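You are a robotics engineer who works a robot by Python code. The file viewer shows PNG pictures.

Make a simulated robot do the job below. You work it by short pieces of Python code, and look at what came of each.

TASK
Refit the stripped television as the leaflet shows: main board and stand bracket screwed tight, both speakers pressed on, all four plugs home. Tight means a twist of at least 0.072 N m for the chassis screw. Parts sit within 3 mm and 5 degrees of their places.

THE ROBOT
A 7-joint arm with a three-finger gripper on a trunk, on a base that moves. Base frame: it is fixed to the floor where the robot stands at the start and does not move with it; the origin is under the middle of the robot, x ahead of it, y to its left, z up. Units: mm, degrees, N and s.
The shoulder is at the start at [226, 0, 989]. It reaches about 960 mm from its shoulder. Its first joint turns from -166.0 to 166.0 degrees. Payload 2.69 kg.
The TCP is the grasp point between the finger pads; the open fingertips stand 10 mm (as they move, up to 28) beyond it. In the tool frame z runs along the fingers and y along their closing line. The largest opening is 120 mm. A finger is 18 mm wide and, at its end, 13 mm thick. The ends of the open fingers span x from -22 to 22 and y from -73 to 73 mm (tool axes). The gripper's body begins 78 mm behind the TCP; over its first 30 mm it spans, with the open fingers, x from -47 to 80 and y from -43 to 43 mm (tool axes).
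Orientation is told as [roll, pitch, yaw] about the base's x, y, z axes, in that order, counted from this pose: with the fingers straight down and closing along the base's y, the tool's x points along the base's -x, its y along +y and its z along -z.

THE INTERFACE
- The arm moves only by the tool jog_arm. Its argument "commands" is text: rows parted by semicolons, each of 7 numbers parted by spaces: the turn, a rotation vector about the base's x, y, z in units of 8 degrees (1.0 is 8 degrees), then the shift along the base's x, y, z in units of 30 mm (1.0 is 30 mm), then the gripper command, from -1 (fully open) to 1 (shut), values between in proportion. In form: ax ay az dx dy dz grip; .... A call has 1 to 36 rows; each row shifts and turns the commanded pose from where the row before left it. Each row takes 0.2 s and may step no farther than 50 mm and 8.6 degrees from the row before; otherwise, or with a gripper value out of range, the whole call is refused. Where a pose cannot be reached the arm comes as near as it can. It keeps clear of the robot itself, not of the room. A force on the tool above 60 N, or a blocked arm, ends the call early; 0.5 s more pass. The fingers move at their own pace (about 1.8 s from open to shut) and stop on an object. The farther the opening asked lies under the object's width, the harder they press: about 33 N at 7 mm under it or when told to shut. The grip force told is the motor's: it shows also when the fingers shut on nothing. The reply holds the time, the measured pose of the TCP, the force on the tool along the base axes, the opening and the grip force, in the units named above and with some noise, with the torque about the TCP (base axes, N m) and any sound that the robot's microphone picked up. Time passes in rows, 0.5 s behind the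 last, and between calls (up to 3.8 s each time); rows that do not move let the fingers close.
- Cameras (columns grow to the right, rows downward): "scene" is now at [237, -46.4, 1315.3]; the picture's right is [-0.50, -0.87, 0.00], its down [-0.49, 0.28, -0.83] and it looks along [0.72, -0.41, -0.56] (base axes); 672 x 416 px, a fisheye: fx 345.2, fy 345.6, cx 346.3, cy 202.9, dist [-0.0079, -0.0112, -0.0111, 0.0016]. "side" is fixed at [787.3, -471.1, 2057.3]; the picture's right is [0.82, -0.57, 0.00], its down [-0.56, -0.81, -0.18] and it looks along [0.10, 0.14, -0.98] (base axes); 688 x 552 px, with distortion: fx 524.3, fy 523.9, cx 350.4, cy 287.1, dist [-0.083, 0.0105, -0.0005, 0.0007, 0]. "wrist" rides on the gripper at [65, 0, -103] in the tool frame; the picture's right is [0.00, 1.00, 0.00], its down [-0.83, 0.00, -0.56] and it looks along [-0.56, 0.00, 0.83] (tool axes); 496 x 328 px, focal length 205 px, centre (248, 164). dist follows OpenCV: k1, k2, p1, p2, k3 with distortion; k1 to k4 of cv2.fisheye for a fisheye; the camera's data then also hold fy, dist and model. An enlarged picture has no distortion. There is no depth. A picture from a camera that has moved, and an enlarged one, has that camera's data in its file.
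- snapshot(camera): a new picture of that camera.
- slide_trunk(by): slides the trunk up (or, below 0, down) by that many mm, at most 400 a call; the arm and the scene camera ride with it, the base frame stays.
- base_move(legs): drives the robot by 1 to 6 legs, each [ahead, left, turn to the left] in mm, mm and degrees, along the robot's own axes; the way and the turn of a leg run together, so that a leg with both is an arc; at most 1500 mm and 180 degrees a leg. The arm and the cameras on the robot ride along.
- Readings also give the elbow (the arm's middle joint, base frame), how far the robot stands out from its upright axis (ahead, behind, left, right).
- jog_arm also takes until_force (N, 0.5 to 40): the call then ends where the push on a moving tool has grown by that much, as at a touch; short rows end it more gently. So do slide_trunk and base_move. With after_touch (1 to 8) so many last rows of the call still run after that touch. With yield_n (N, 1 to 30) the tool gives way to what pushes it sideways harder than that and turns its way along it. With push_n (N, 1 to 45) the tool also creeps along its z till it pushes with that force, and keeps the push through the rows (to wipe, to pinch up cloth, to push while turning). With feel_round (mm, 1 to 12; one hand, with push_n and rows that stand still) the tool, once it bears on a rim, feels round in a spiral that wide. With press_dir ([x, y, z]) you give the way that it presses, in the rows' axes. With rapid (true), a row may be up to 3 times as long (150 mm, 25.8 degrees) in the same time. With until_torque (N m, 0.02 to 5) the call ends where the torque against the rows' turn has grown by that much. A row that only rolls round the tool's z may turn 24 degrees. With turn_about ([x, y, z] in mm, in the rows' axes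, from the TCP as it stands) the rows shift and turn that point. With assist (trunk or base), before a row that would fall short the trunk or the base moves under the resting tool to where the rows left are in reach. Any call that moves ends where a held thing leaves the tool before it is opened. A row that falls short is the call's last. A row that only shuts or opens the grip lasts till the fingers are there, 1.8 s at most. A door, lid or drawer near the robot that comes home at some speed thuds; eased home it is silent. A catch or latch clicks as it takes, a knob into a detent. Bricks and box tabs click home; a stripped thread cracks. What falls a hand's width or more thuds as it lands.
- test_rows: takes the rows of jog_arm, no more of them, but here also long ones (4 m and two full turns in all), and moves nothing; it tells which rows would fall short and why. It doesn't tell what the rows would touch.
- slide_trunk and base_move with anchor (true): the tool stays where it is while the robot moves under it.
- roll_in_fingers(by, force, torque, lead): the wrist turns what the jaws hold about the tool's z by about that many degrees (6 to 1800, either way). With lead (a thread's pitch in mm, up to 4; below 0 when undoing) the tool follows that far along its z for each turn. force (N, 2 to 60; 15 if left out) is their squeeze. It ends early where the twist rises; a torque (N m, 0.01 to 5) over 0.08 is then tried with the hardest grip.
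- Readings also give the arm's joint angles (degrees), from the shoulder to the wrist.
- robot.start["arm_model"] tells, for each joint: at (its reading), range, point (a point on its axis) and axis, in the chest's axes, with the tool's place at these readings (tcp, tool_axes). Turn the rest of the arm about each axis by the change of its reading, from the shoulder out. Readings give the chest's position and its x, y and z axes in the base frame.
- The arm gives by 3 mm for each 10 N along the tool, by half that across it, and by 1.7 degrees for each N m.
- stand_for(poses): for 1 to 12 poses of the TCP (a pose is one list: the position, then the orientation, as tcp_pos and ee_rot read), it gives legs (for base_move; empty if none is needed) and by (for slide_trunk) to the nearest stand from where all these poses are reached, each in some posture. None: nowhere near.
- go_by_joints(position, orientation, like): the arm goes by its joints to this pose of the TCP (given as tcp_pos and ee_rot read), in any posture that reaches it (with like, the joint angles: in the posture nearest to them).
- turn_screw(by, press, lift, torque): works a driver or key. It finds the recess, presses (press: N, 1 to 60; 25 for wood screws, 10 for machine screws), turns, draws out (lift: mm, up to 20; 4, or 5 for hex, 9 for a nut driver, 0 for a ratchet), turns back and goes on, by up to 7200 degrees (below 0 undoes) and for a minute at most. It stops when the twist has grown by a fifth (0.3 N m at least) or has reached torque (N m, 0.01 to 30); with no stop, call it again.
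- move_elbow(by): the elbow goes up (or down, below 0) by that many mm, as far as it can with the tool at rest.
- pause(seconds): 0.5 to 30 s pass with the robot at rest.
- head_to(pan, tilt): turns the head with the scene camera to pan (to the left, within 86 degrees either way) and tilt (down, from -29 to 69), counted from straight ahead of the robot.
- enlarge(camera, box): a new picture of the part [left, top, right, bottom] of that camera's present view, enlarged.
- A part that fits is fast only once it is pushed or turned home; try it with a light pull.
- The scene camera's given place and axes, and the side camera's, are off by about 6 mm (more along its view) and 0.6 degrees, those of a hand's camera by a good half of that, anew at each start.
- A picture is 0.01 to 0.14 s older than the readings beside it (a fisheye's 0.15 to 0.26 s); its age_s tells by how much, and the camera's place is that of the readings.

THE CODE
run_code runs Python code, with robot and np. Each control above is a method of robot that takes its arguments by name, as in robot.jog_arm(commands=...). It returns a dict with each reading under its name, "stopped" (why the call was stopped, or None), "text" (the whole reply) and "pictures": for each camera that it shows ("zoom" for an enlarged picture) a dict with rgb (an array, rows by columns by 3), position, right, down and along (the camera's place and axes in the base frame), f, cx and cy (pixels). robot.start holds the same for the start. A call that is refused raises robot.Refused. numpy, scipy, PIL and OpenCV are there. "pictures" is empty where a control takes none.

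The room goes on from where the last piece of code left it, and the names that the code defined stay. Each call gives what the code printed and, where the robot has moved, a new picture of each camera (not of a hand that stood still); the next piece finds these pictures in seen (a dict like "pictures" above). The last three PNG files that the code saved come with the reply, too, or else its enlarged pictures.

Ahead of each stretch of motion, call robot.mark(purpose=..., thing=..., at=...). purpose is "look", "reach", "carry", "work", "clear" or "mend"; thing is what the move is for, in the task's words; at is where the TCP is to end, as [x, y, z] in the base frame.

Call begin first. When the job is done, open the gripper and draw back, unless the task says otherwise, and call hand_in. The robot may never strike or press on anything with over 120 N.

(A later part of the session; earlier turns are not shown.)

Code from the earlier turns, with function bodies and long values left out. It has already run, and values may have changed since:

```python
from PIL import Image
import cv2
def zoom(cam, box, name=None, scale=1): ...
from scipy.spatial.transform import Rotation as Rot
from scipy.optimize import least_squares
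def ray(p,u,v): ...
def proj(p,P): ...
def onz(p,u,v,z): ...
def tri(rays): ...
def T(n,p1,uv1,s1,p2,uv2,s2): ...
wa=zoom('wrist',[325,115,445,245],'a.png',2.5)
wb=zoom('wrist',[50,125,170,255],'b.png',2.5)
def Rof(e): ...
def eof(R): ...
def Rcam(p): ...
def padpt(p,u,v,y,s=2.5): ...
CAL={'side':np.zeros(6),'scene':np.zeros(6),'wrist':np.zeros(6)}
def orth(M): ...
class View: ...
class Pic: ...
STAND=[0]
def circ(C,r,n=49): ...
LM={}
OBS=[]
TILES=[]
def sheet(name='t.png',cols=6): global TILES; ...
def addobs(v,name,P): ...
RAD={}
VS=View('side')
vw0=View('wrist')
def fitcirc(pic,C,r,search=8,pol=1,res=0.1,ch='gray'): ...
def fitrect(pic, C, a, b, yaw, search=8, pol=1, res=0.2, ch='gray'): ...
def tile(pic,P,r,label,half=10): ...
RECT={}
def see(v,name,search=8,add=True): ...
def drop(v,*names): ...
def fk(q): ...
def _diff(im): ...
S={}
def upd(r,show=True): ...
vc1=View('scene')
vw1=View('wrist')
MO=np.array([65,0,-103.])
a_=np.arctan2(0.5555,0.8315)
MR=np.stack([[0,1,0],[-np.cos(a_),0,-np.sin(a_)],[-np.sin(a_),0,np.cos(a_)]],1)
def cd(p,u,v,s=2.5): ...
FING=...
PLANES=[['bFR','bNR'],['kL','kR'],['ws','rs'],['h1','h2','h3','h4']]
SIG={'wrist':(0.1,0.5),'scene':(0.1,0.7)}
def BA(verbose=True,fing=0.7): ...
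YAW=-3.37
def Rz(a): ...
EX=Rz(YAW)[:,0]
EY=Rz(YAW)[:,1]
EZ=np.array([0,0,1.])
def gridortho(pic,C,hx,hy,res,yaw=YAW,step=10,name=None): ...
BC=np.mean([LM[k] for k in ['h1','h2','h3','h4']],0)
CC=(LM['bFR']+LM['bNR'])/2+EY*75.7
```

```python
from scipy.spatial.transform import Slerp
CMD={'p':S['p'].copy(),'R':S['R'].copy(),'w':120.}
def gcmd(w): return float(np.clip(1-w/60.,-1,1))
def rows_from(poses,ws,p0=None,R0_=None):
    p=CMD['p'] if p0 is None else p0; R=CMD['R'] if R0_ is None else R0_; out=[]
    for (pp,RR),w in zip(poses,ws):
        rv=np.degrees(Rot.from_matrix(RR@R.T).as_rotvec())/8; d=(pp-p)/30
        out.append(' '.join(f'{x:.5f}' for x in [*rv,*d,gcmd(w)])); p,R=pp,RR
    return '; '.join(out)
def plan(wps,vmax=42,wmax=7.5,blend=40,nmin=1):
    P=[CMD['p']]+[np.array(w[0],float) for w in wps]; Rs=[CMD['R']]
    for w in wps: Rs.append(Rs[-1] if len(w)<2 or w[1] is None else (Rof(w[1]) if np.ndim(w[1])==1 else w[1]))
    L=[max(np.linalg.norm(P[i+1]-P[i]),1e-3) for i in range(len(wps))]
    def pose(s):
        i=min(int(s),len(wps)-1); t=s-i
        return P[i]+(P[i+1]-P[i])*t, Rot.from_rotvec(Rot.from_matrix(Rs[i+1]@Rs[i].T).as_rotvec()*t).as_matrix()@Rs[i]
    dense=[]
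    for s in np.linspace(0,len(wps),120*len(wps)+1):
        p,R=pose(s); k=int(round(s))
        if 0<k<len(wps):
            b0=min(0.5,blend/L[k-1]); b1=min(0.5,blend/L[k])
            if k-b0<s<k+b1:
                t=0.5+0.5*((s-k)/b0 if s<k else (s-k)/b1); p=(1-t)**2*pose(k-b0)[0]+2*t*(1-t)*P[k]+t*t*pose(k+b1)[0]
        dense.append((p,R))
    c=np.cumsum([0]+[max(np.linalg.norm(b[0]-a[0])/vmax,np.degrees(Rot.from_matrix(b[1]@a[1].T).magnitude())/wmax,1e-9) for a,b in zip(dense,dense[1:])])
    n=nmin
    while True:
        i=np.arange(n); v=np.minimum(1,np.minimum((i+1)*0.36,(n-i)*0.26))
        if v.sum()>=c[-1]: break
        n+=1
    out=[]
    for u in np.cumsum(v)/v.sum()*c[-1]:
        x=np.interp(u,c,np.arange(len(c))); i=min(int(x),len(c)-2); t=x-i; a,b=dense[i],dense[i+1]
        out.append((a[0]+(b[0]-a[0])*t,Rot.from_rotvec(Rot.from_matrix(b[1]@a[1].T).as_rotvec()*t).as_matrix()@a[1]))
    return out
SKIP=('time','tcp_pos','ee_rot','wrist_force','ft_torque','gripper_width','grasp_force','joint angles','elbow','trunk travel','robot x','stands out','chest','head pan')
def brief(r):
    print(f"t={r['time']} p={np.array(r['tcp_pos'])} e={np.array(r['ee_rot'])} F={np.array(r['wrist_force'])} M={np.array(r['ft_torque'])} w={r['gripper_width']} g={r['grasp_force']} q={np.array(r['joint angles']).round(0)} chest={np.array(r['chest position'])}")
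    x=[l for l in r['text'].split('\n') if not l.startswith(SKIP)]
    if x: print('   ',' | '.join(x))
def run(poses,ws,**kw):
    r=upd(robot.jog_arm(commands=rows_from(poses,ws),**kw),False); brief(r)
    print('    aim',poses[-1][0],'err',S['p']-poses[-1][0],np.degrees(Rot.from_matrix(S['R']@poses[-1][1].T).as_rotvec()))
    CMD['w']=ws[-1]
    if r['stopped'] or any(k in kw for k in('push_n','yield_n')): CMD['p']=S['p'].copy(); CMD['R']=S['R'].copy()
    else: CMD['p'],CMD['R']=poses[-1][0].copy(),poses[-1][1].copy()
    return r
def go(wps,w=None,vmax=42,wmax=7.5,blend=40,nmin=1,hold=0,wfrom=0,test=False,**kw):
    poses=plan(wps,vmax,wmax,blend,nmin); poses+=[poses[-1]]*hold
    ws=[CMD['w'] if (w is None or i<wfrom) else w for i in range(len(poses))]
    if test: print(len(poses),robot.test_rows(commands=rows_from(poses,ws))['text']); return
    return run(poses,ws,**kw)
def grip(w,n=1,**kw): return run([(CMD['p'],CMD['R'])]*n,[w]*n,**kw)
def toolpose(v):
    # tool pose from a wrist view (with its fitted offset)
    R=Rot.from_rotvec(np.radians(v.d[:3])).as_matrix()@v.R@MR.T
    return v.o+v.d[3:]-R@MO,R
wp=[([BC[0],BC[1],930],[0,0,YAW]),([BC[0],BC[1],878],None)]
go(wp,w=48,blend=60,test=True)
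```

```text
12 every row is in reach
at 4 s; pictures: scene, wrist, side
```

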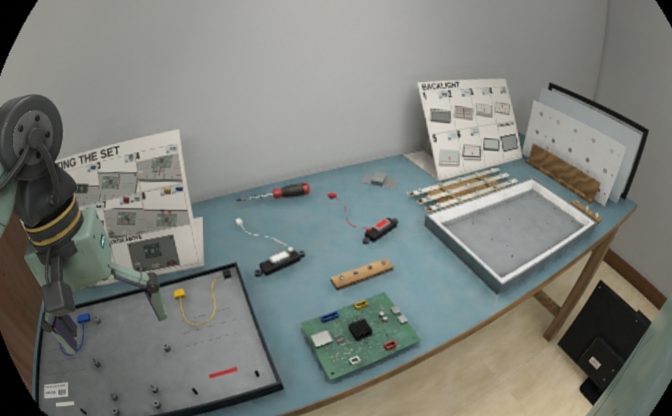

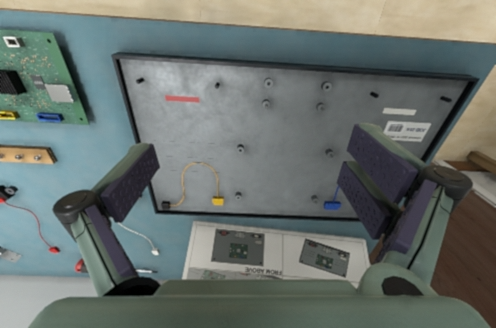

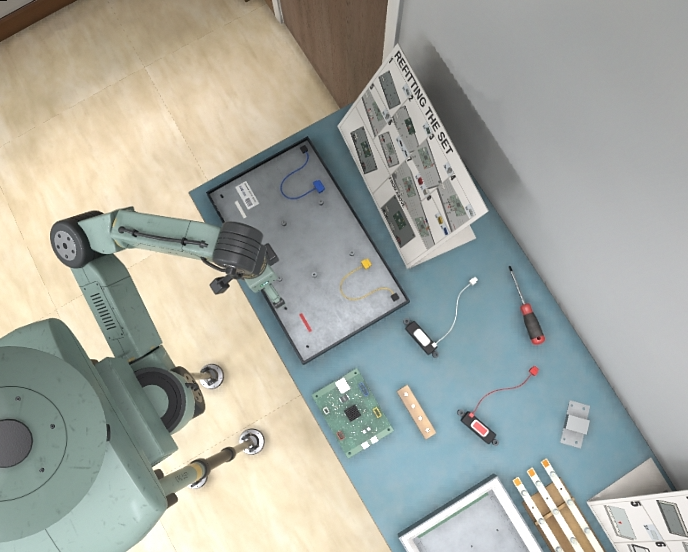

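```python
robot.mark(purpose='reach',thing='main board',at=[745,-526,843])
r=go(wp,w=48,blend=60)
vw2=View('wrist'); print(toolpose(vw2)[0],eof(toolpose(vw2)[1]), S['R'].T@(vw2.o-S['p']))
for k in ['h1','h2','h3','h4']: print(k,see(vw2,k,4)-LM[k])
sheet(cols=4)
pf=vw2.box([168,90,348,210]); pf.save('a.png',2.5)
```

```text
t=6.6 p=[ 744.7 -527.1  877.4] e=[ 0.1  0.1 -3.5] F=[-1.2 -0.5  0.9] M=[ 0.04 -0.03 -0.02] w=48.6 g=0.1 q=[ -28.  106.   77.  126. -110.  -91.  -97.] chest=[ 352.3 -296.   990.5]
    joints allow a turn about the tool's z of: [270.0, -80.0]
    aim [ 744.87 -526.42  878.  ] err [-0.17 -0.68 -0.6 ] [ 0.11  0.09 -0.13]
[ 744.24 -526.53  877.83] [ 0.08  0.15 -3.17] [  65.4     0.2  -103.49]
h1 [-1.22 -3.48  0.  ]
h2 [3.81 1.67 0.  ]
h3 [-0.19 -3.3   0.  ]
h4 [-0.01 -2.12  0.  ]
at 7 s; pictures: scene, wrist, side, t.png, a.png
```

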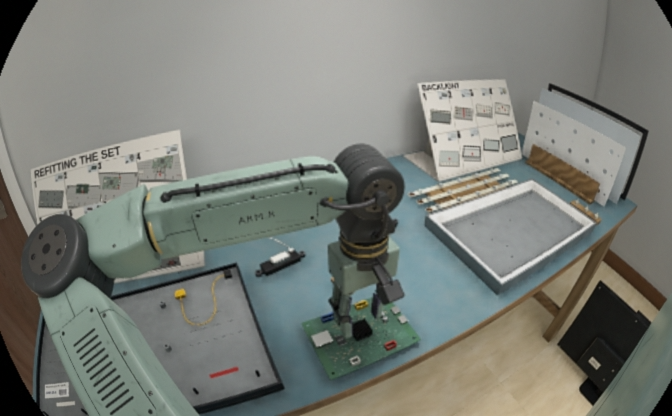

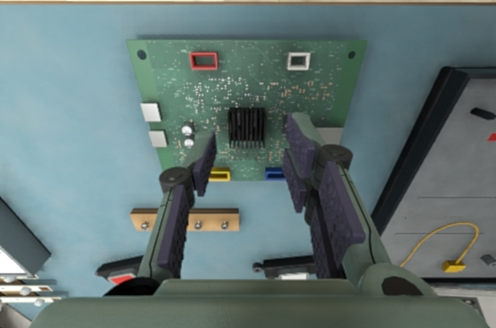

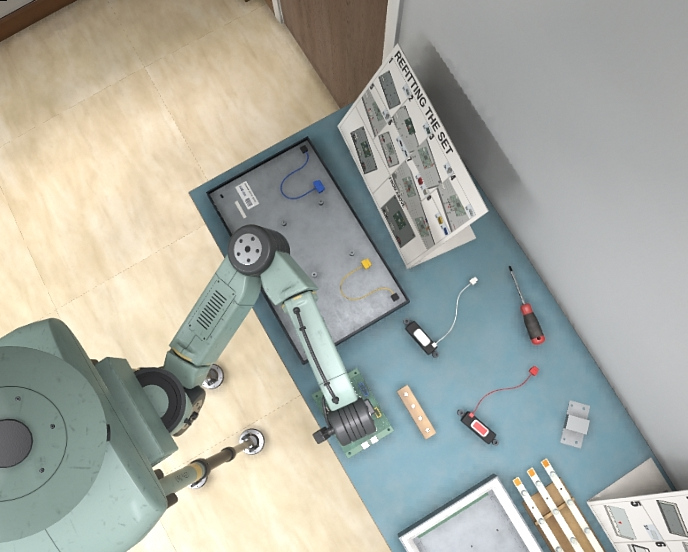

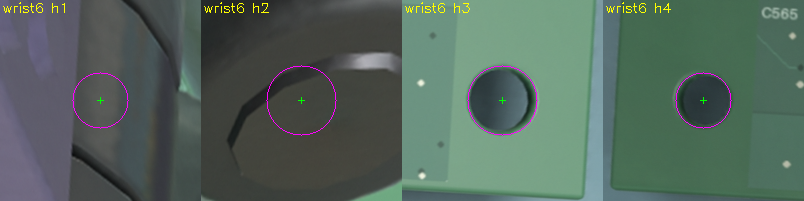

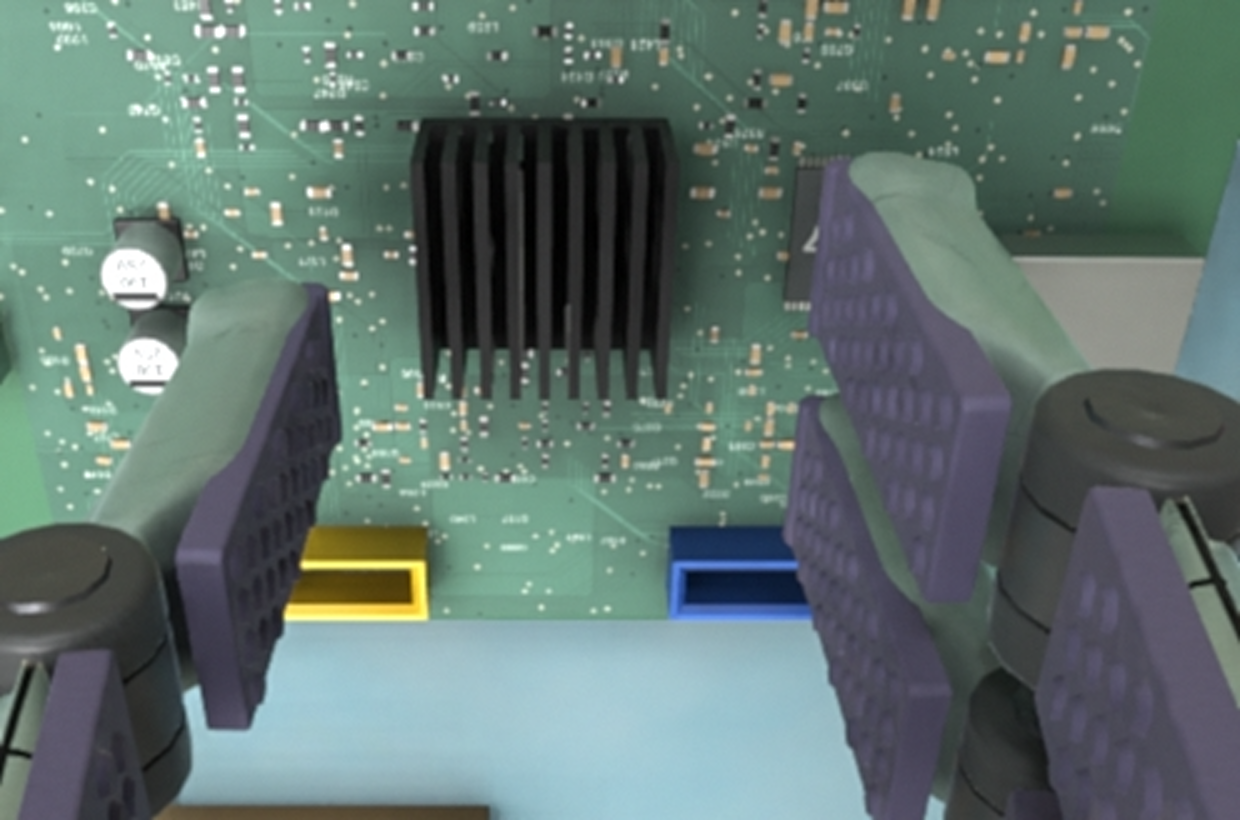

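```python
drop(vw2,'h1','h2')
vc2=View('scene')
for k in ['bFR','bNR','rs','h1','h3','h4']: print(k,see(vc2,k,5)-LM[k])
# sockets (top rims) as landmarks
SOCK={'sb':(50,34,16.2),'sy':(50,-28,11.2),'sw':(-50,36,7.2),'sr':(-50,-30,9.2)}
for k,(x,y,b) in SOCK.items(): LM[k]=BC+EX*x+EY*y+EZ*8.5
RECT['sw']=(5.2,7.2,YAW,-1,'gray'); RECT['sr']=(5.2,9.2,YAW,-1,'red')
vw2.at(LM['sw'],14).save('a.png',2,lines=[[LM['sw']+EX*a*5.2+EY*b*7.2 for a,b in[(1,1),(1,-1),(-1,-1),(-1,1),(1,1)]]])
for i in range(4): LM[f's{i}']=np.array([872.5,-561.5,816.5])+np.array([-1.9,-31.9,0])*i
vw2.at((LM['s1']+LM['s0'])/2,30).save('b.png',2,pts=[LM['s0'],LM['s1']])
sheet()
SIG['wrist']=(0.15,1.0)
BA()
```

```text
bFR [ 0.59 -1.83  0.  ]
bNR [ 0.64 -1.81  0.  ]
rs [ 0.56 -1.77  0.  ]
h1 [ 0.43 -1.7   0.  ]
h3 [ 0.36 -1.49  0.  ]
h4 [ 0.49 -1.74  0.  ]
cost 14.2 rms 0.04 [(4, 'h2', np.float64(0.09)), (5, 'bNR', np.float64(0.09)), (7, 'h4', np.float64(0.08)), (2, 'h2', np.float64(0.06))]
{'side': array([ 0.2 , -0.35, -0.61, -3.24, -1.46, -4.73]), 'scene': array([ 0.19, -0.17, -0.5 , -3.25,  8.49,  0.34]), 'wrist': array([ 0.05, -0.07,  0.15, -1.65, -3.86, -0.64])}
scene 2 [-0.05 -0.03  0.01 -0.3   0.26  0.11]
wrist 3 [-0.06 -0.13 -0.04  0.44 -0.4   0.54]
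scene 4 [ 0.02  0.01 -0.02  0.53 -0.84 -0.49]
wrist 5 [ 0.03  0.08 -0.07 -0.18 -0.78  0.39]
wrist 6 [ 0.07  0.01  0.01 -0.1   0.92 -0.89]
scene 7 [ 0.01  0.02  0.03 -0.26  0.64  0.25]
bFR [ 956.54 -211.79  826.26]
bNR [ 851.01 -205.43  826.27]
h1 [ 801.96 -455.47  811.9 ]
h2 [ 792.88 -606.84  811.9 ]
h3 [ 687.28 -600.46  811.9 ]
h4 [ 696.37 -449.07  811.89]
kL [751.39 -82.56 824.39]
kR [ 746.49 -164.22  824.4 ]
rs [ 769.97 -289.55  814.77]
ws [789.7   39.22 814.76]
at 7 s; pictures: a.png, b.png, t.png
```

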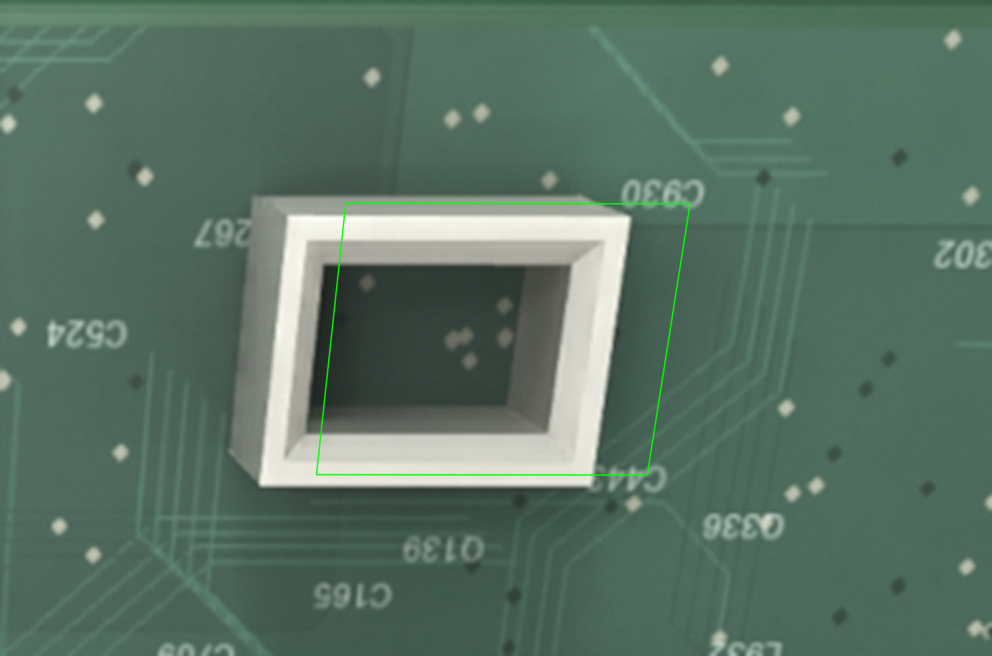

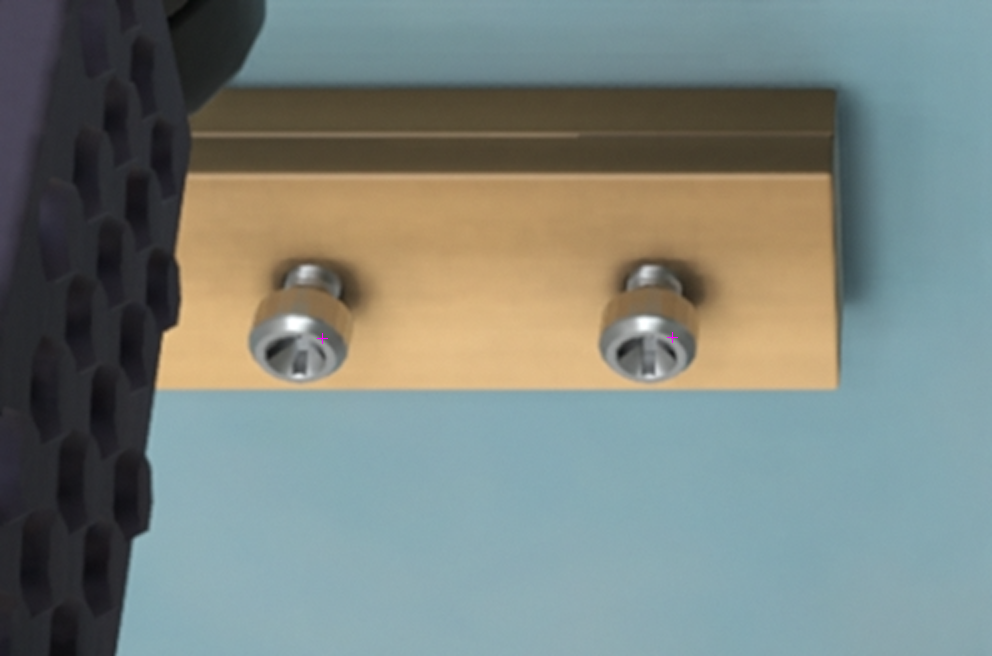

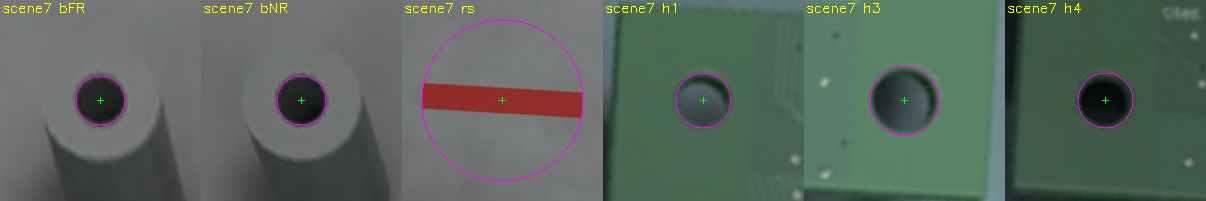

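```python
def tray(pic,u,v,sc):
    c=CAL['wrist']; return MO+MR@c[3:], MR@Rot.from_rotvec(np.radians(c[:3])).as_matrix()@pic.cdir(u/sc,v/sc)
def tpt(pic,u,v,sc,ax,val):
    o,d=tray(pic,u,v,sc); return o+d*(val-o[ax])/d[ax]
for uv,x in [((826,159),22),((809,332),4),((800,398),-4),((783,541),-22),((328,284),9),((343,441),-9)]: print(tpt(pf,*uv,2.5,0,x))
BC=np.mean([LM[k] for k in ['h1','h2','h3','h4']],0)
tp,tR=toolpose(vw2); print(tp,eof(tR),BC)
OFF=CMD['p']-tp; print(OFF)
r=go([(BC+[0,0,31.5]+OFF,None)],vmax=15)
r=grip(0)
vw3=View('wrist')
for k in ['h3','h4']: print(k,see(vw3,k,4,False)-LM[k])
sheet(cols=2)
pf3=vw3.box([168,90,348,210]); pf3.save('a.png',2.5)
```

```text
[22.   24.45 27.97]
[ 4.   24.51 27.31]
[-4.   24.43 27.83]
[-22.    24.14  27.16]
[  9.   -24.34  28.36]
[ -9.   -24.27  27.59]
[ 744.12 -525.48  876.92] [ 0.15  0.16 -3.16] [ 744.62 -527.96  811.9 ]
[ 0.75 -0.94  1.08]
t=7.9 p=[ 743.  -529.4  844. ] e=[ 0.1  0.  -3.5] F=[-0.4 -0.7 -0.3] M=[0.03 0.02 0.02] w=48.6 g=0.1 q=[ -27.  104.   82.  127. -106.  -88.  -97.] chest=[ 353.4 -295.4  988.6]
    joints allow a turn about the tool's z of: [270.0, -80.0]
    aim [ 745.37 -528.9   844.48] err [-2.37 -0.5  -0.48] [ 0.1  -0.01 -0.13]
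t=8.9 p=[ 743.  -529.4  844.3] e=[ 0.1  0.  -3.5] F=[ 1.   1.3 -0.5] M=[ 0.04  0.02 -0.03] w=30.0 g=33.3 q=[ -27.  104.   82.  127. -106.  -88.  -97.] chest=[ 353.4 -295.4  988.7]
    mean force: [0.23, -0.23, -0.07] | joints allow a turn about the tool's z of: [270.0, -80.0]
    aim [ 745.37 -528.9   844.48] err [-2.37 -0.5  -0.18] [ 0.1  -0.01 -0.13]
h3 [0.17 1.03 0.  ]
h4 [0.25 0.68 0.  ]
at 9 s; pictures: scene, wrist, side, t.png, a.png
```

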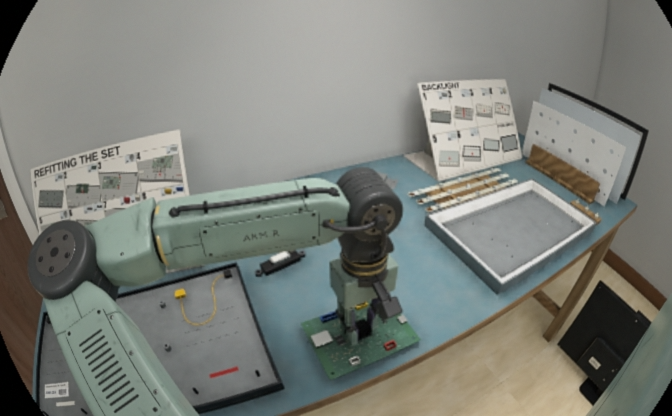

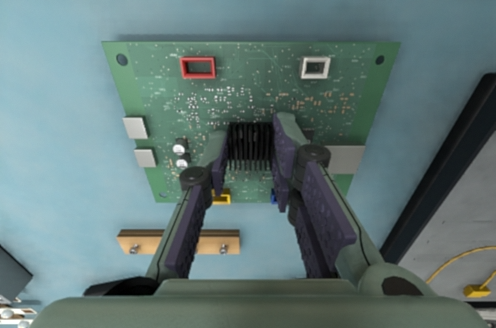

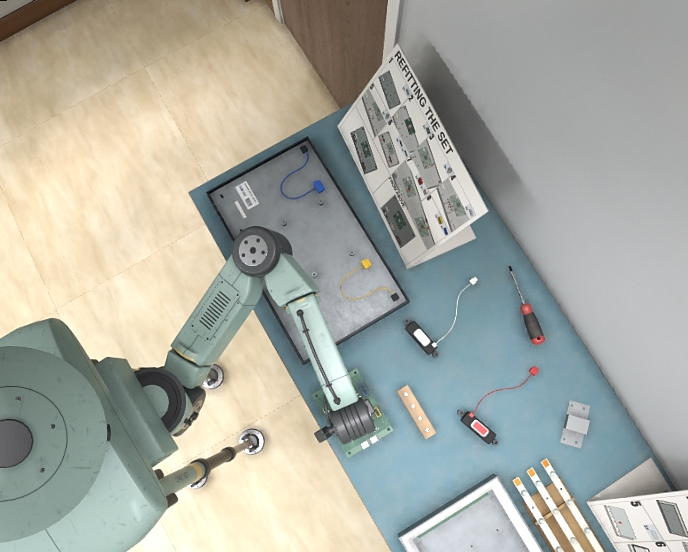

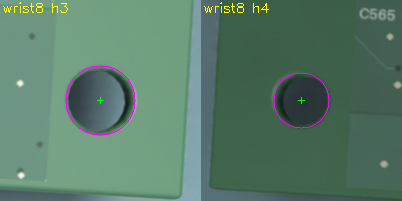

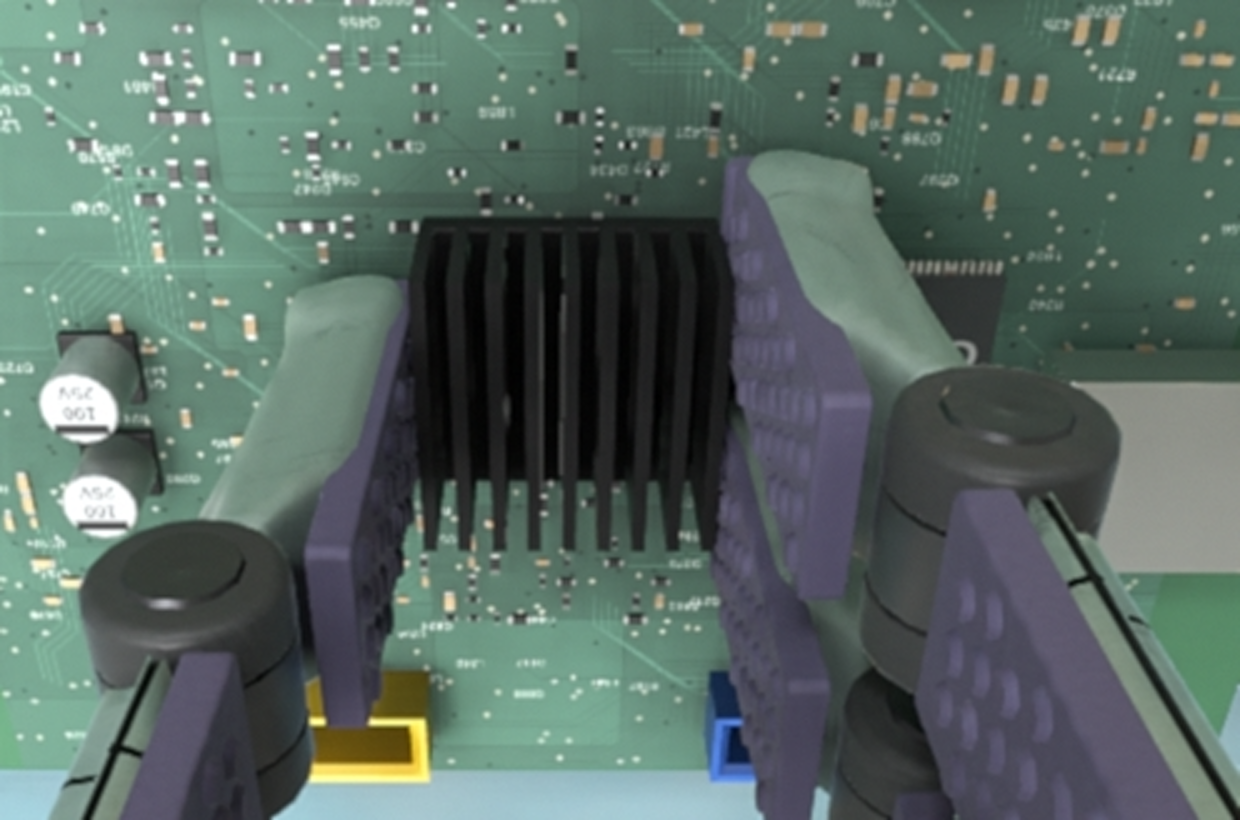

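```python
CC=(LM['bFR']+LM['bNR'])/2+EY*75.85
robot.mark(purpose='carry',thing='main board',at=[908,-133,860])
p=CMD['p']; tgt=np.array([CC[0]-1.5,CC[1]-0.5,878])
r=go([(p+[0,0,62],None),([tgt[0],tgt[1],906],None),(tgt,None)],blend=30,vmax=35)
vw4=View('wrist'); vc4=View('scene')
vw4.box([330,20,430,100]).save('a.png',2)
vw4.box([80,20,180,100]).save('b.png',2)
vc4.at(CC+[0,0,10],100).save('c.png',1.5)
```

```text
t=12.7 p=[ 905.6 -133.1  875.8] e=[ 0.1  0.  -3.5] F=[ 0.   0.  -0.7] M=[ 0.01 -0.01 -0.01] w=30.0 g=33.1 q=[ -73.   98.   78.  104. -101.  -99.  -30.] chest=[ 353.5 -295.3  988.5]
    joints allow a turn about the tool's z of: [200.0, -140.0]
    aim [ 906.73 -133.39  878.  ] err [-1.13  0.29 -2.2 ] [ 0.1  -0.01 -0.13]
at 13 s; pictures: scene, wrist, side, a.png, b.png, c.png
```

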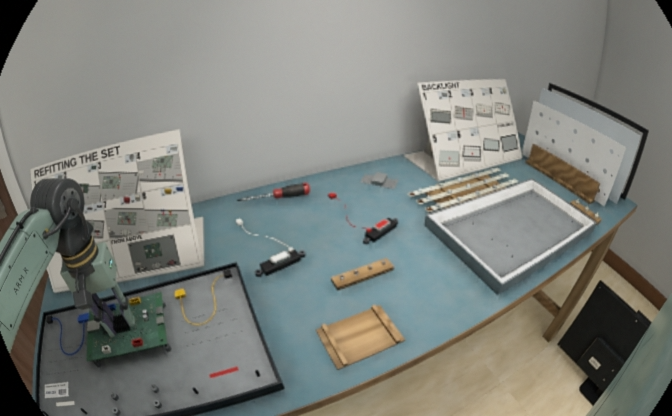

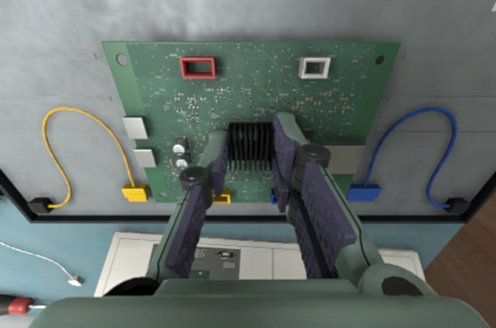

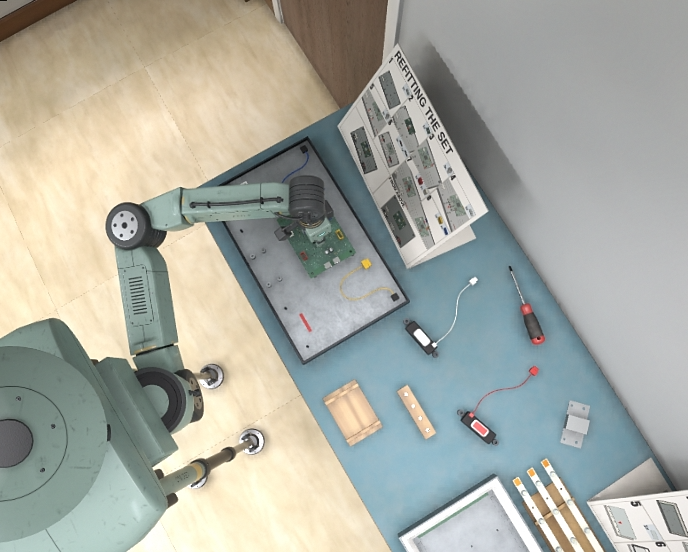

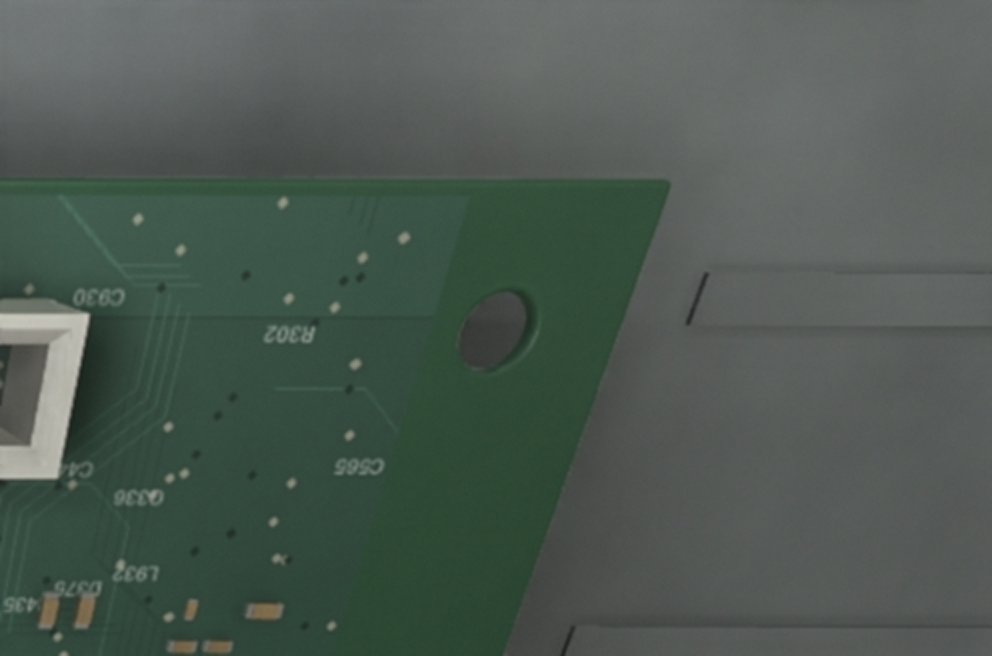

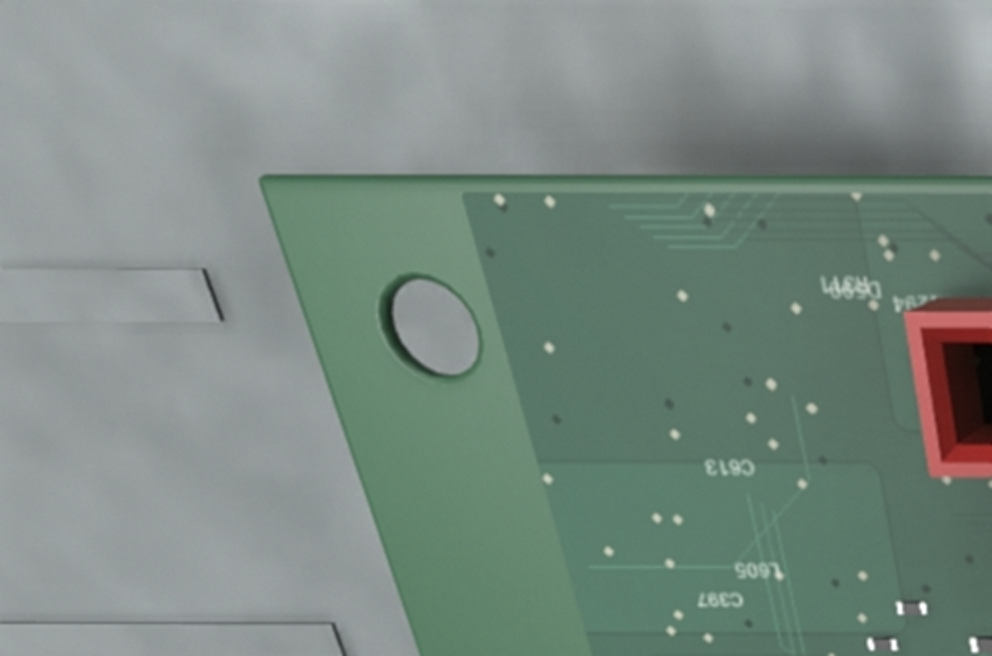

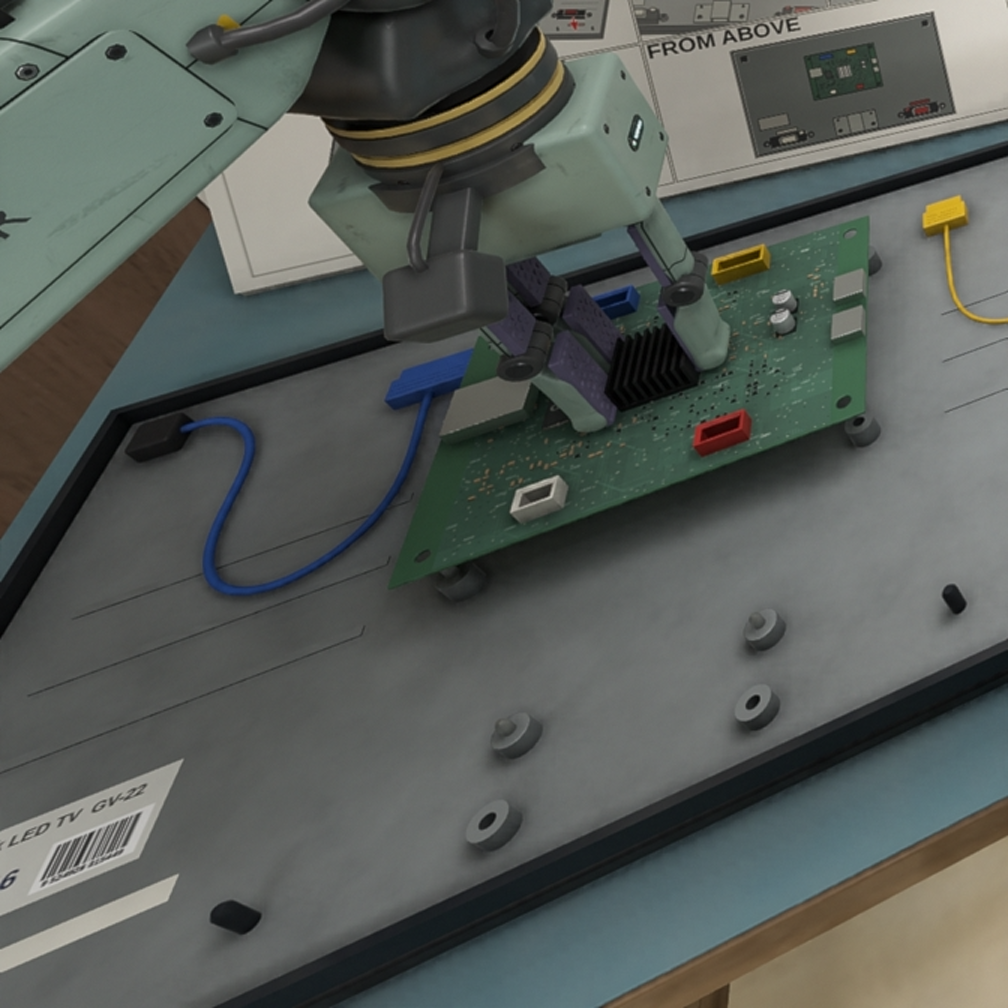

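```python
def fitview(v,sr=0.15,st=1.5):
    ob=[o for o in OBS if o[0] is v]
    def res(x):
        v.d=x; o,R=v.pose()
        return np.concatenate([np.cross(LM[n]-o,R@d)/0.12 for _,n,d in ob]+[x[:3]/sr,x[3:]/st])
    s=least_squares(res,v.d.copy(),loss='soft_l1',f_scale=3); e=res(s.x)[:-6].reshape(-1,3)*0.12
    print('view',v.cam,v.id,'d',v.d,{o[1]:float(np.linalg.norm(x).round(2)) for o,x in zip(ob,e)})
def locate(v,names,search=4):
    for k in names: see(v,k,search)
    fitview(v)
def tri_feat(name,C,spec,views,search=4,it=2):
    C=np.array(C,float); pics=[v.at(C,search+spec[0]+6) for v in views]
    for i in range(it):
        rays=[]
        for v,pic in zip(views,pics):
            P,_=fitcirc(pic,C,spec[0],search,spec[1],ch=spec[2]); o=v.pose()[0]; rays.append((o,(P-o)/np.linalg.norm(P-o)))
            if i==it-1: tile(pic,P,spec[0],f'{v.cam} {name}')
        C,e=tri(rays)
    print(name,C,np.round(e,2)); return C
LM['pF']=LM['bFR']+EY*151.7; LM['pN']=LM['bNR']+EY*151.7; LM['qL']=LM['kL']+EX*30; LM['qR']=LM['kR']+EX*30
locate(vc4,['kL','kR','ws','rs'])
H={}
for k,b in [('h2','bFR'),('h3','bNR')]:
    H[k]=tri_feat(k,LM[b]+[0,0,17],RAD[k],[VS,vc4]); print(H[k]-LM[b])
zz=H['h3'][2]
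pic=vc4.at([*LM['pN'][:2],zz],12); P,_=fitcirc(pic,[*LM['pN'][:2],zz],2.8,3,1,ch='diff'); tile(pic,P,2.8,'h4'); print(P-LM['pN'])
sheet()
```

```text
view scene 10 d [ 0.01 -0.01  0.02 -0.35  0.62 -0.15] {'kL': 0.05, 'kR': 0.04, 'ws': 0.04, 'rs': 0.04}
h2 [ 953.24 -211.84  847.15] [0.13 0.13]
[-3.3  -0.05 20.89]
h3 [ 847.9  -205.56  847.51] [0.16 0.16]
[-3.11 -0.13 21.25]
[-2.67 -0.05 21.25]
at 13 s; pictures: t.png
```

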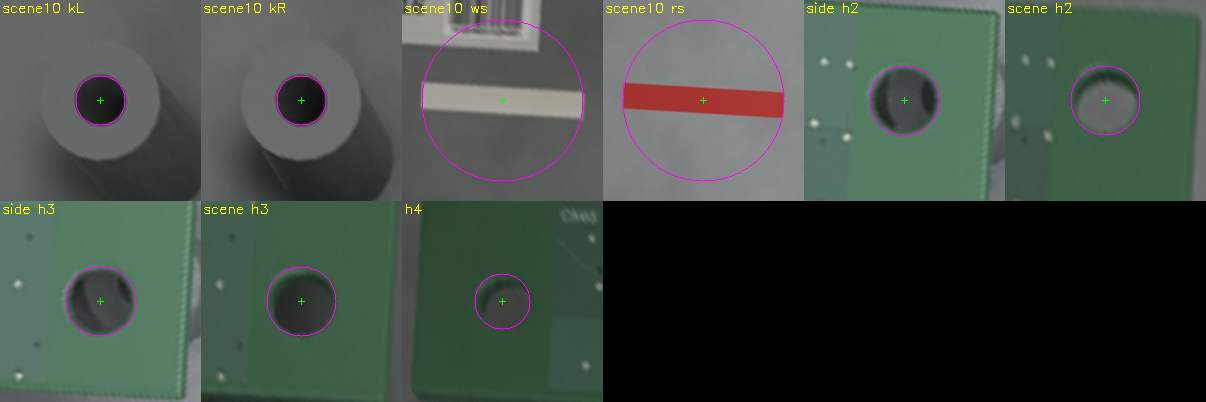

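```python
def rel(d,rv=(0,0,0),**kw):
    return go([(CMD['p']+np.array(d,float),Rot.from_rotvec(np.radians(rv)).as_matrix()@CMD['R'])],**kw)
r=rel([3,0,-9],vmax=12)
vc=View('scene'); locate(vc,['kL','kR','ws','rs']); TILES.clear()
for k,b in [('h2','bFR'),('h3','bNR')]:
    H[k]=tri_feat(k,LM[b]+[0,0,12],RAD[k],[VS,vc]); print(H[k]-LM[b])
sheet()
vc.at(LM['pN']+[0,0,8],14).save('a.png',1.2)
```

```text
t=13.7 p=[ 910.4 -134.1  868. ] e=[ 0.1  0.  -3.5] F=[-0.3  0.2 -1.7] M=[-0.02 -0.03 -0.01] w=30.0 g=32.4 q=[ -72.   98.   79.  104. -100.  -99.  -30.] chest=[ 353.5 -295.4  988.5]
    joints allow a turn about the tool's z of: [200.0, -140.0]
    aim [ 909.73 -133.39  869.  ] err [ 0.67 -0.71 -1.  ] [ 0.1  -0.01 -0.13]
view scene 11 d [ 0.01 -0.01  0.02 -0.34  0.72 -0.16] {'kL': 0.05, 'kR': 0.04, 'ws': 0.04, 'rs': 0.04}
h2 [ 956.89 -211.3   836.31] [0.09 0.09]
[ 0.35  0.49 10.06]
h3 [ 851.25 -205.01  836.57] [0.12 0.12]
[ 0.25  0.42 10.3 ]
at 14 s; pictures: scene, wrist, side, t.png, a.png
```

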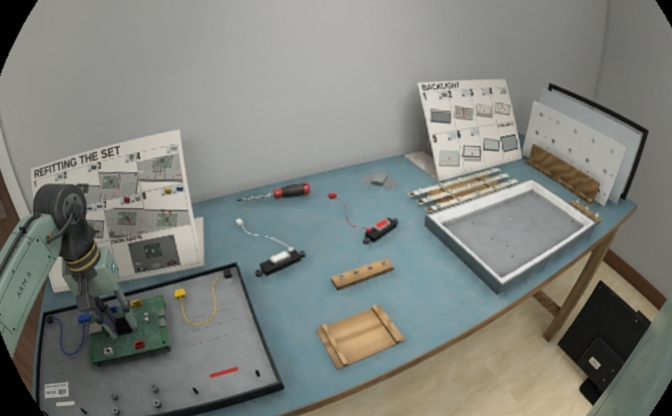

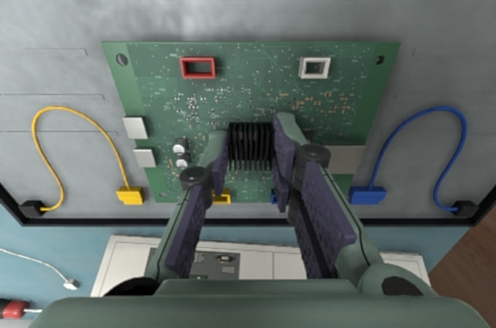

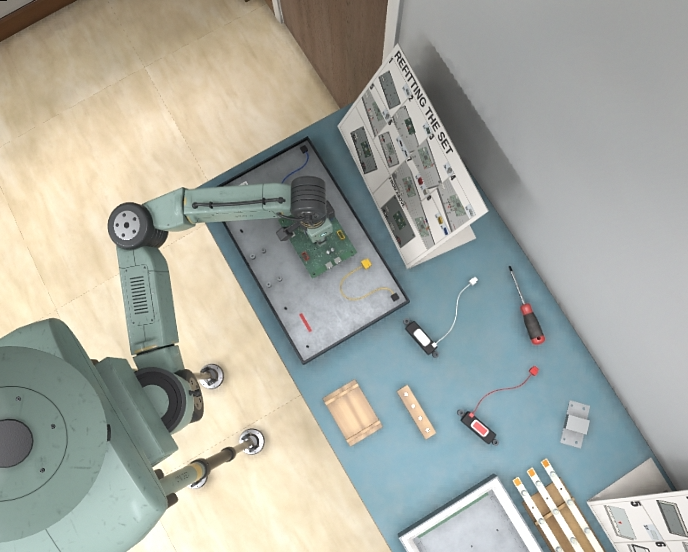

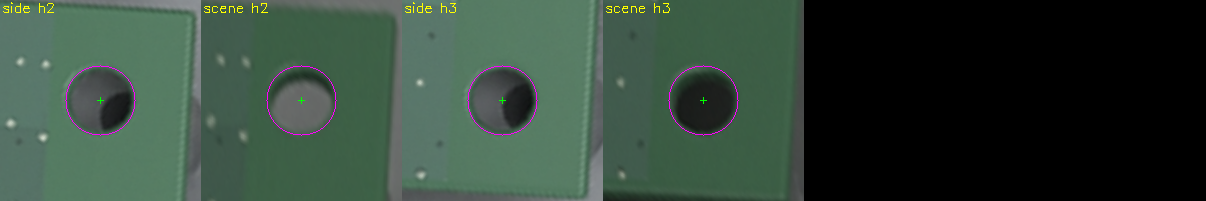

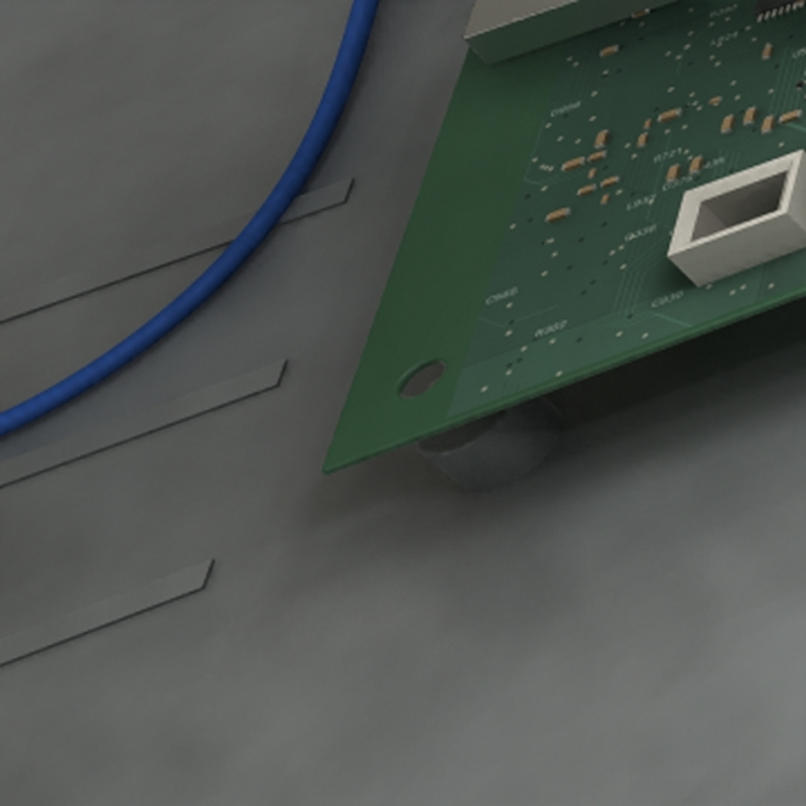

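```python
print(toolpose(vw4)[0], toolpose(View('wrist'))[0])
r=rel([-0.3,-0.4,-12],vmax=2.0,until_force=4)
print(toolpose(View('wrist'))[0])
vc=View('scene'); locate(vc,['kL','kR','ws','rs']); TILES.clear()
for k,b in [('h2','bFR'),('h3','bNR')]:
    H[k]=tri_feat(k,LM[b]+[0,0,2],RAD[k],[VS,vc]); print(H[k]-LM[b])
sheet()
vc.at(LM['pN']+[0,0,8],14).save('a.png',1.2)
```

```text
[ 905.69 -132.85  876.17] [ 910.73 -133.01  868.22]
t=16.0 p=[ 909.4 -133.6  860.4] e=[ 0.1  0.  -3.5] F=[-0.1  0.9  1.2] M=[-0.04  0.18  0.03] w=30.0 g=33.3 q=[ -72.   97.   80.  105. -100.  -98.  -30.] chest=[ 353.4 -295.4  988.5]
    joints allow a turn about the tool's z of: [200.0, -140.0] | stopped in row 9: the force on the tool changed by as much as was asked; the commanded pose now lies on the row's line, as far along as the tool got
    aim [ 909.43 -133.79  857.  ] err [-0.03  0.19  3.4 ] [ 0.1  -0.01 -0.13]
[ 909.65 -133.79  859.31]
view scene 14 d [ 0.   -0.01  0.02 -0.33  0.84 -0.22] {'kL': 0.06, 'kR': 0.04, 'ws': 0.05, 'rs': 0.04}
h2 [ 957.11 -211.44  827.54] [0. 0.]
[0.57 0.35 1.28]
h3 [ 851.45 -205.21  827.92] [0. 0.]
[0.44 0.22 1.65]
at 16 s; pictures: scene, wrist, side, t.png, a.png
```

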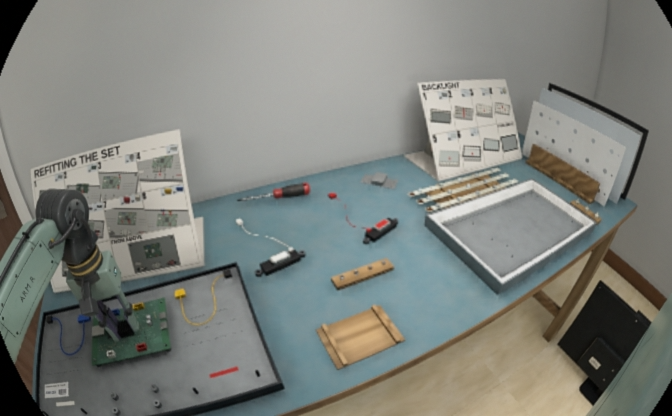

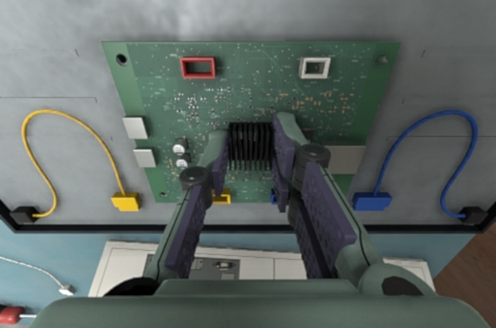

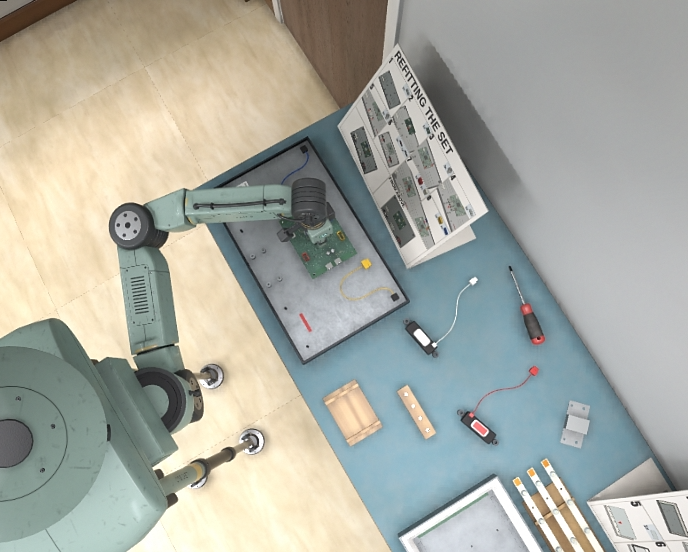

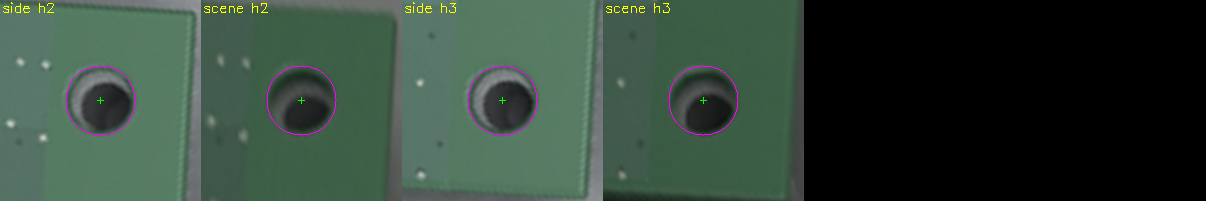

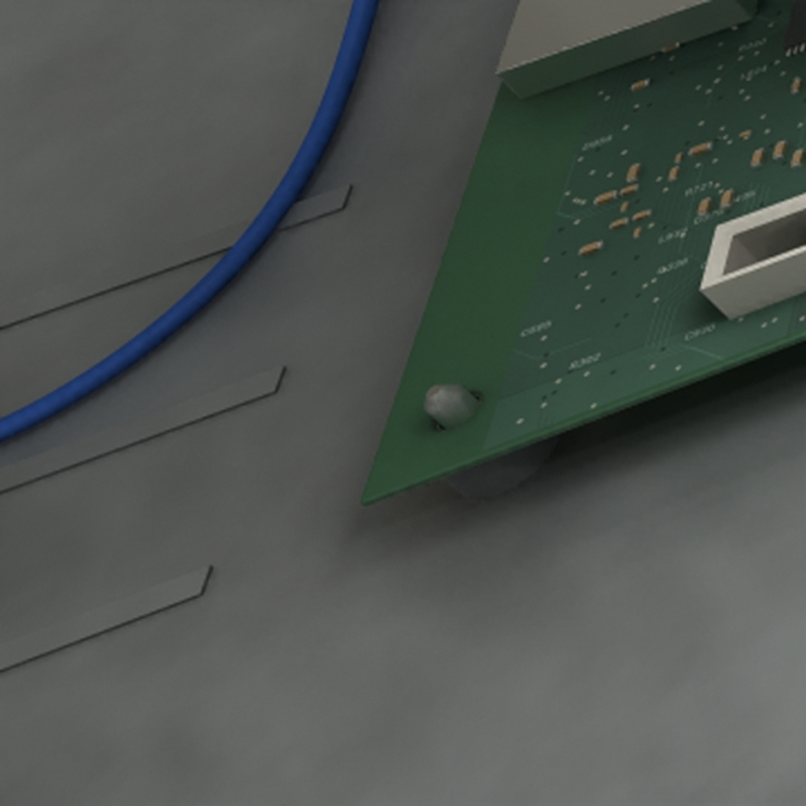

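```python
VS.at(LM['s0'],12).save('a.png',1.3)
ps=vc.at(LM['s0'],12); uv=ps.proj(LM['s0']); print(uv,ps.f)
def crop(pic,P,half_px,name,sc=6,lines=(),pts=()):
    uv=pic.proj(P); x0,y0=int(max(0,uv[0]-half_px)),int(max(0,uv[1]-half_px))
    q=Pic.__new__(Pic); q.__dict__.update(pic.__dict__); q.rgb=np.ascontiguousarray(pic.rgb[y0:y0+2*half_px,x0:x0+2*half_px]); q.cx-=x0; q.cy-=y0
    q.save(name,sc,lines=lines,pts=pts); return q
for i in range(4): LM[f's{i}']=tri_feat(f's{i}',LM[f's{i}'],(4.5,0,'gray'),[VS,vc])
sheet(cols=4)
q=crop(ps,LM['s0'],70,'b.png',7,lines=[circ(LM['s0'],4.5)])
```

```text
[341.03 338.45] 2506.8
s0 [ 873.45 -562.38  816.54] [1.37 1.37]
s1 [ 871.48 -594.27  816.53] [1.45 1.45]
s2 [ 869.63 -626.2   816.45] [1.41 1.41]
s3 [ 867.75 -658.11  816.42] [1.44 1.44]
at 16 s; pictures: a.png, t.png, b.png
```

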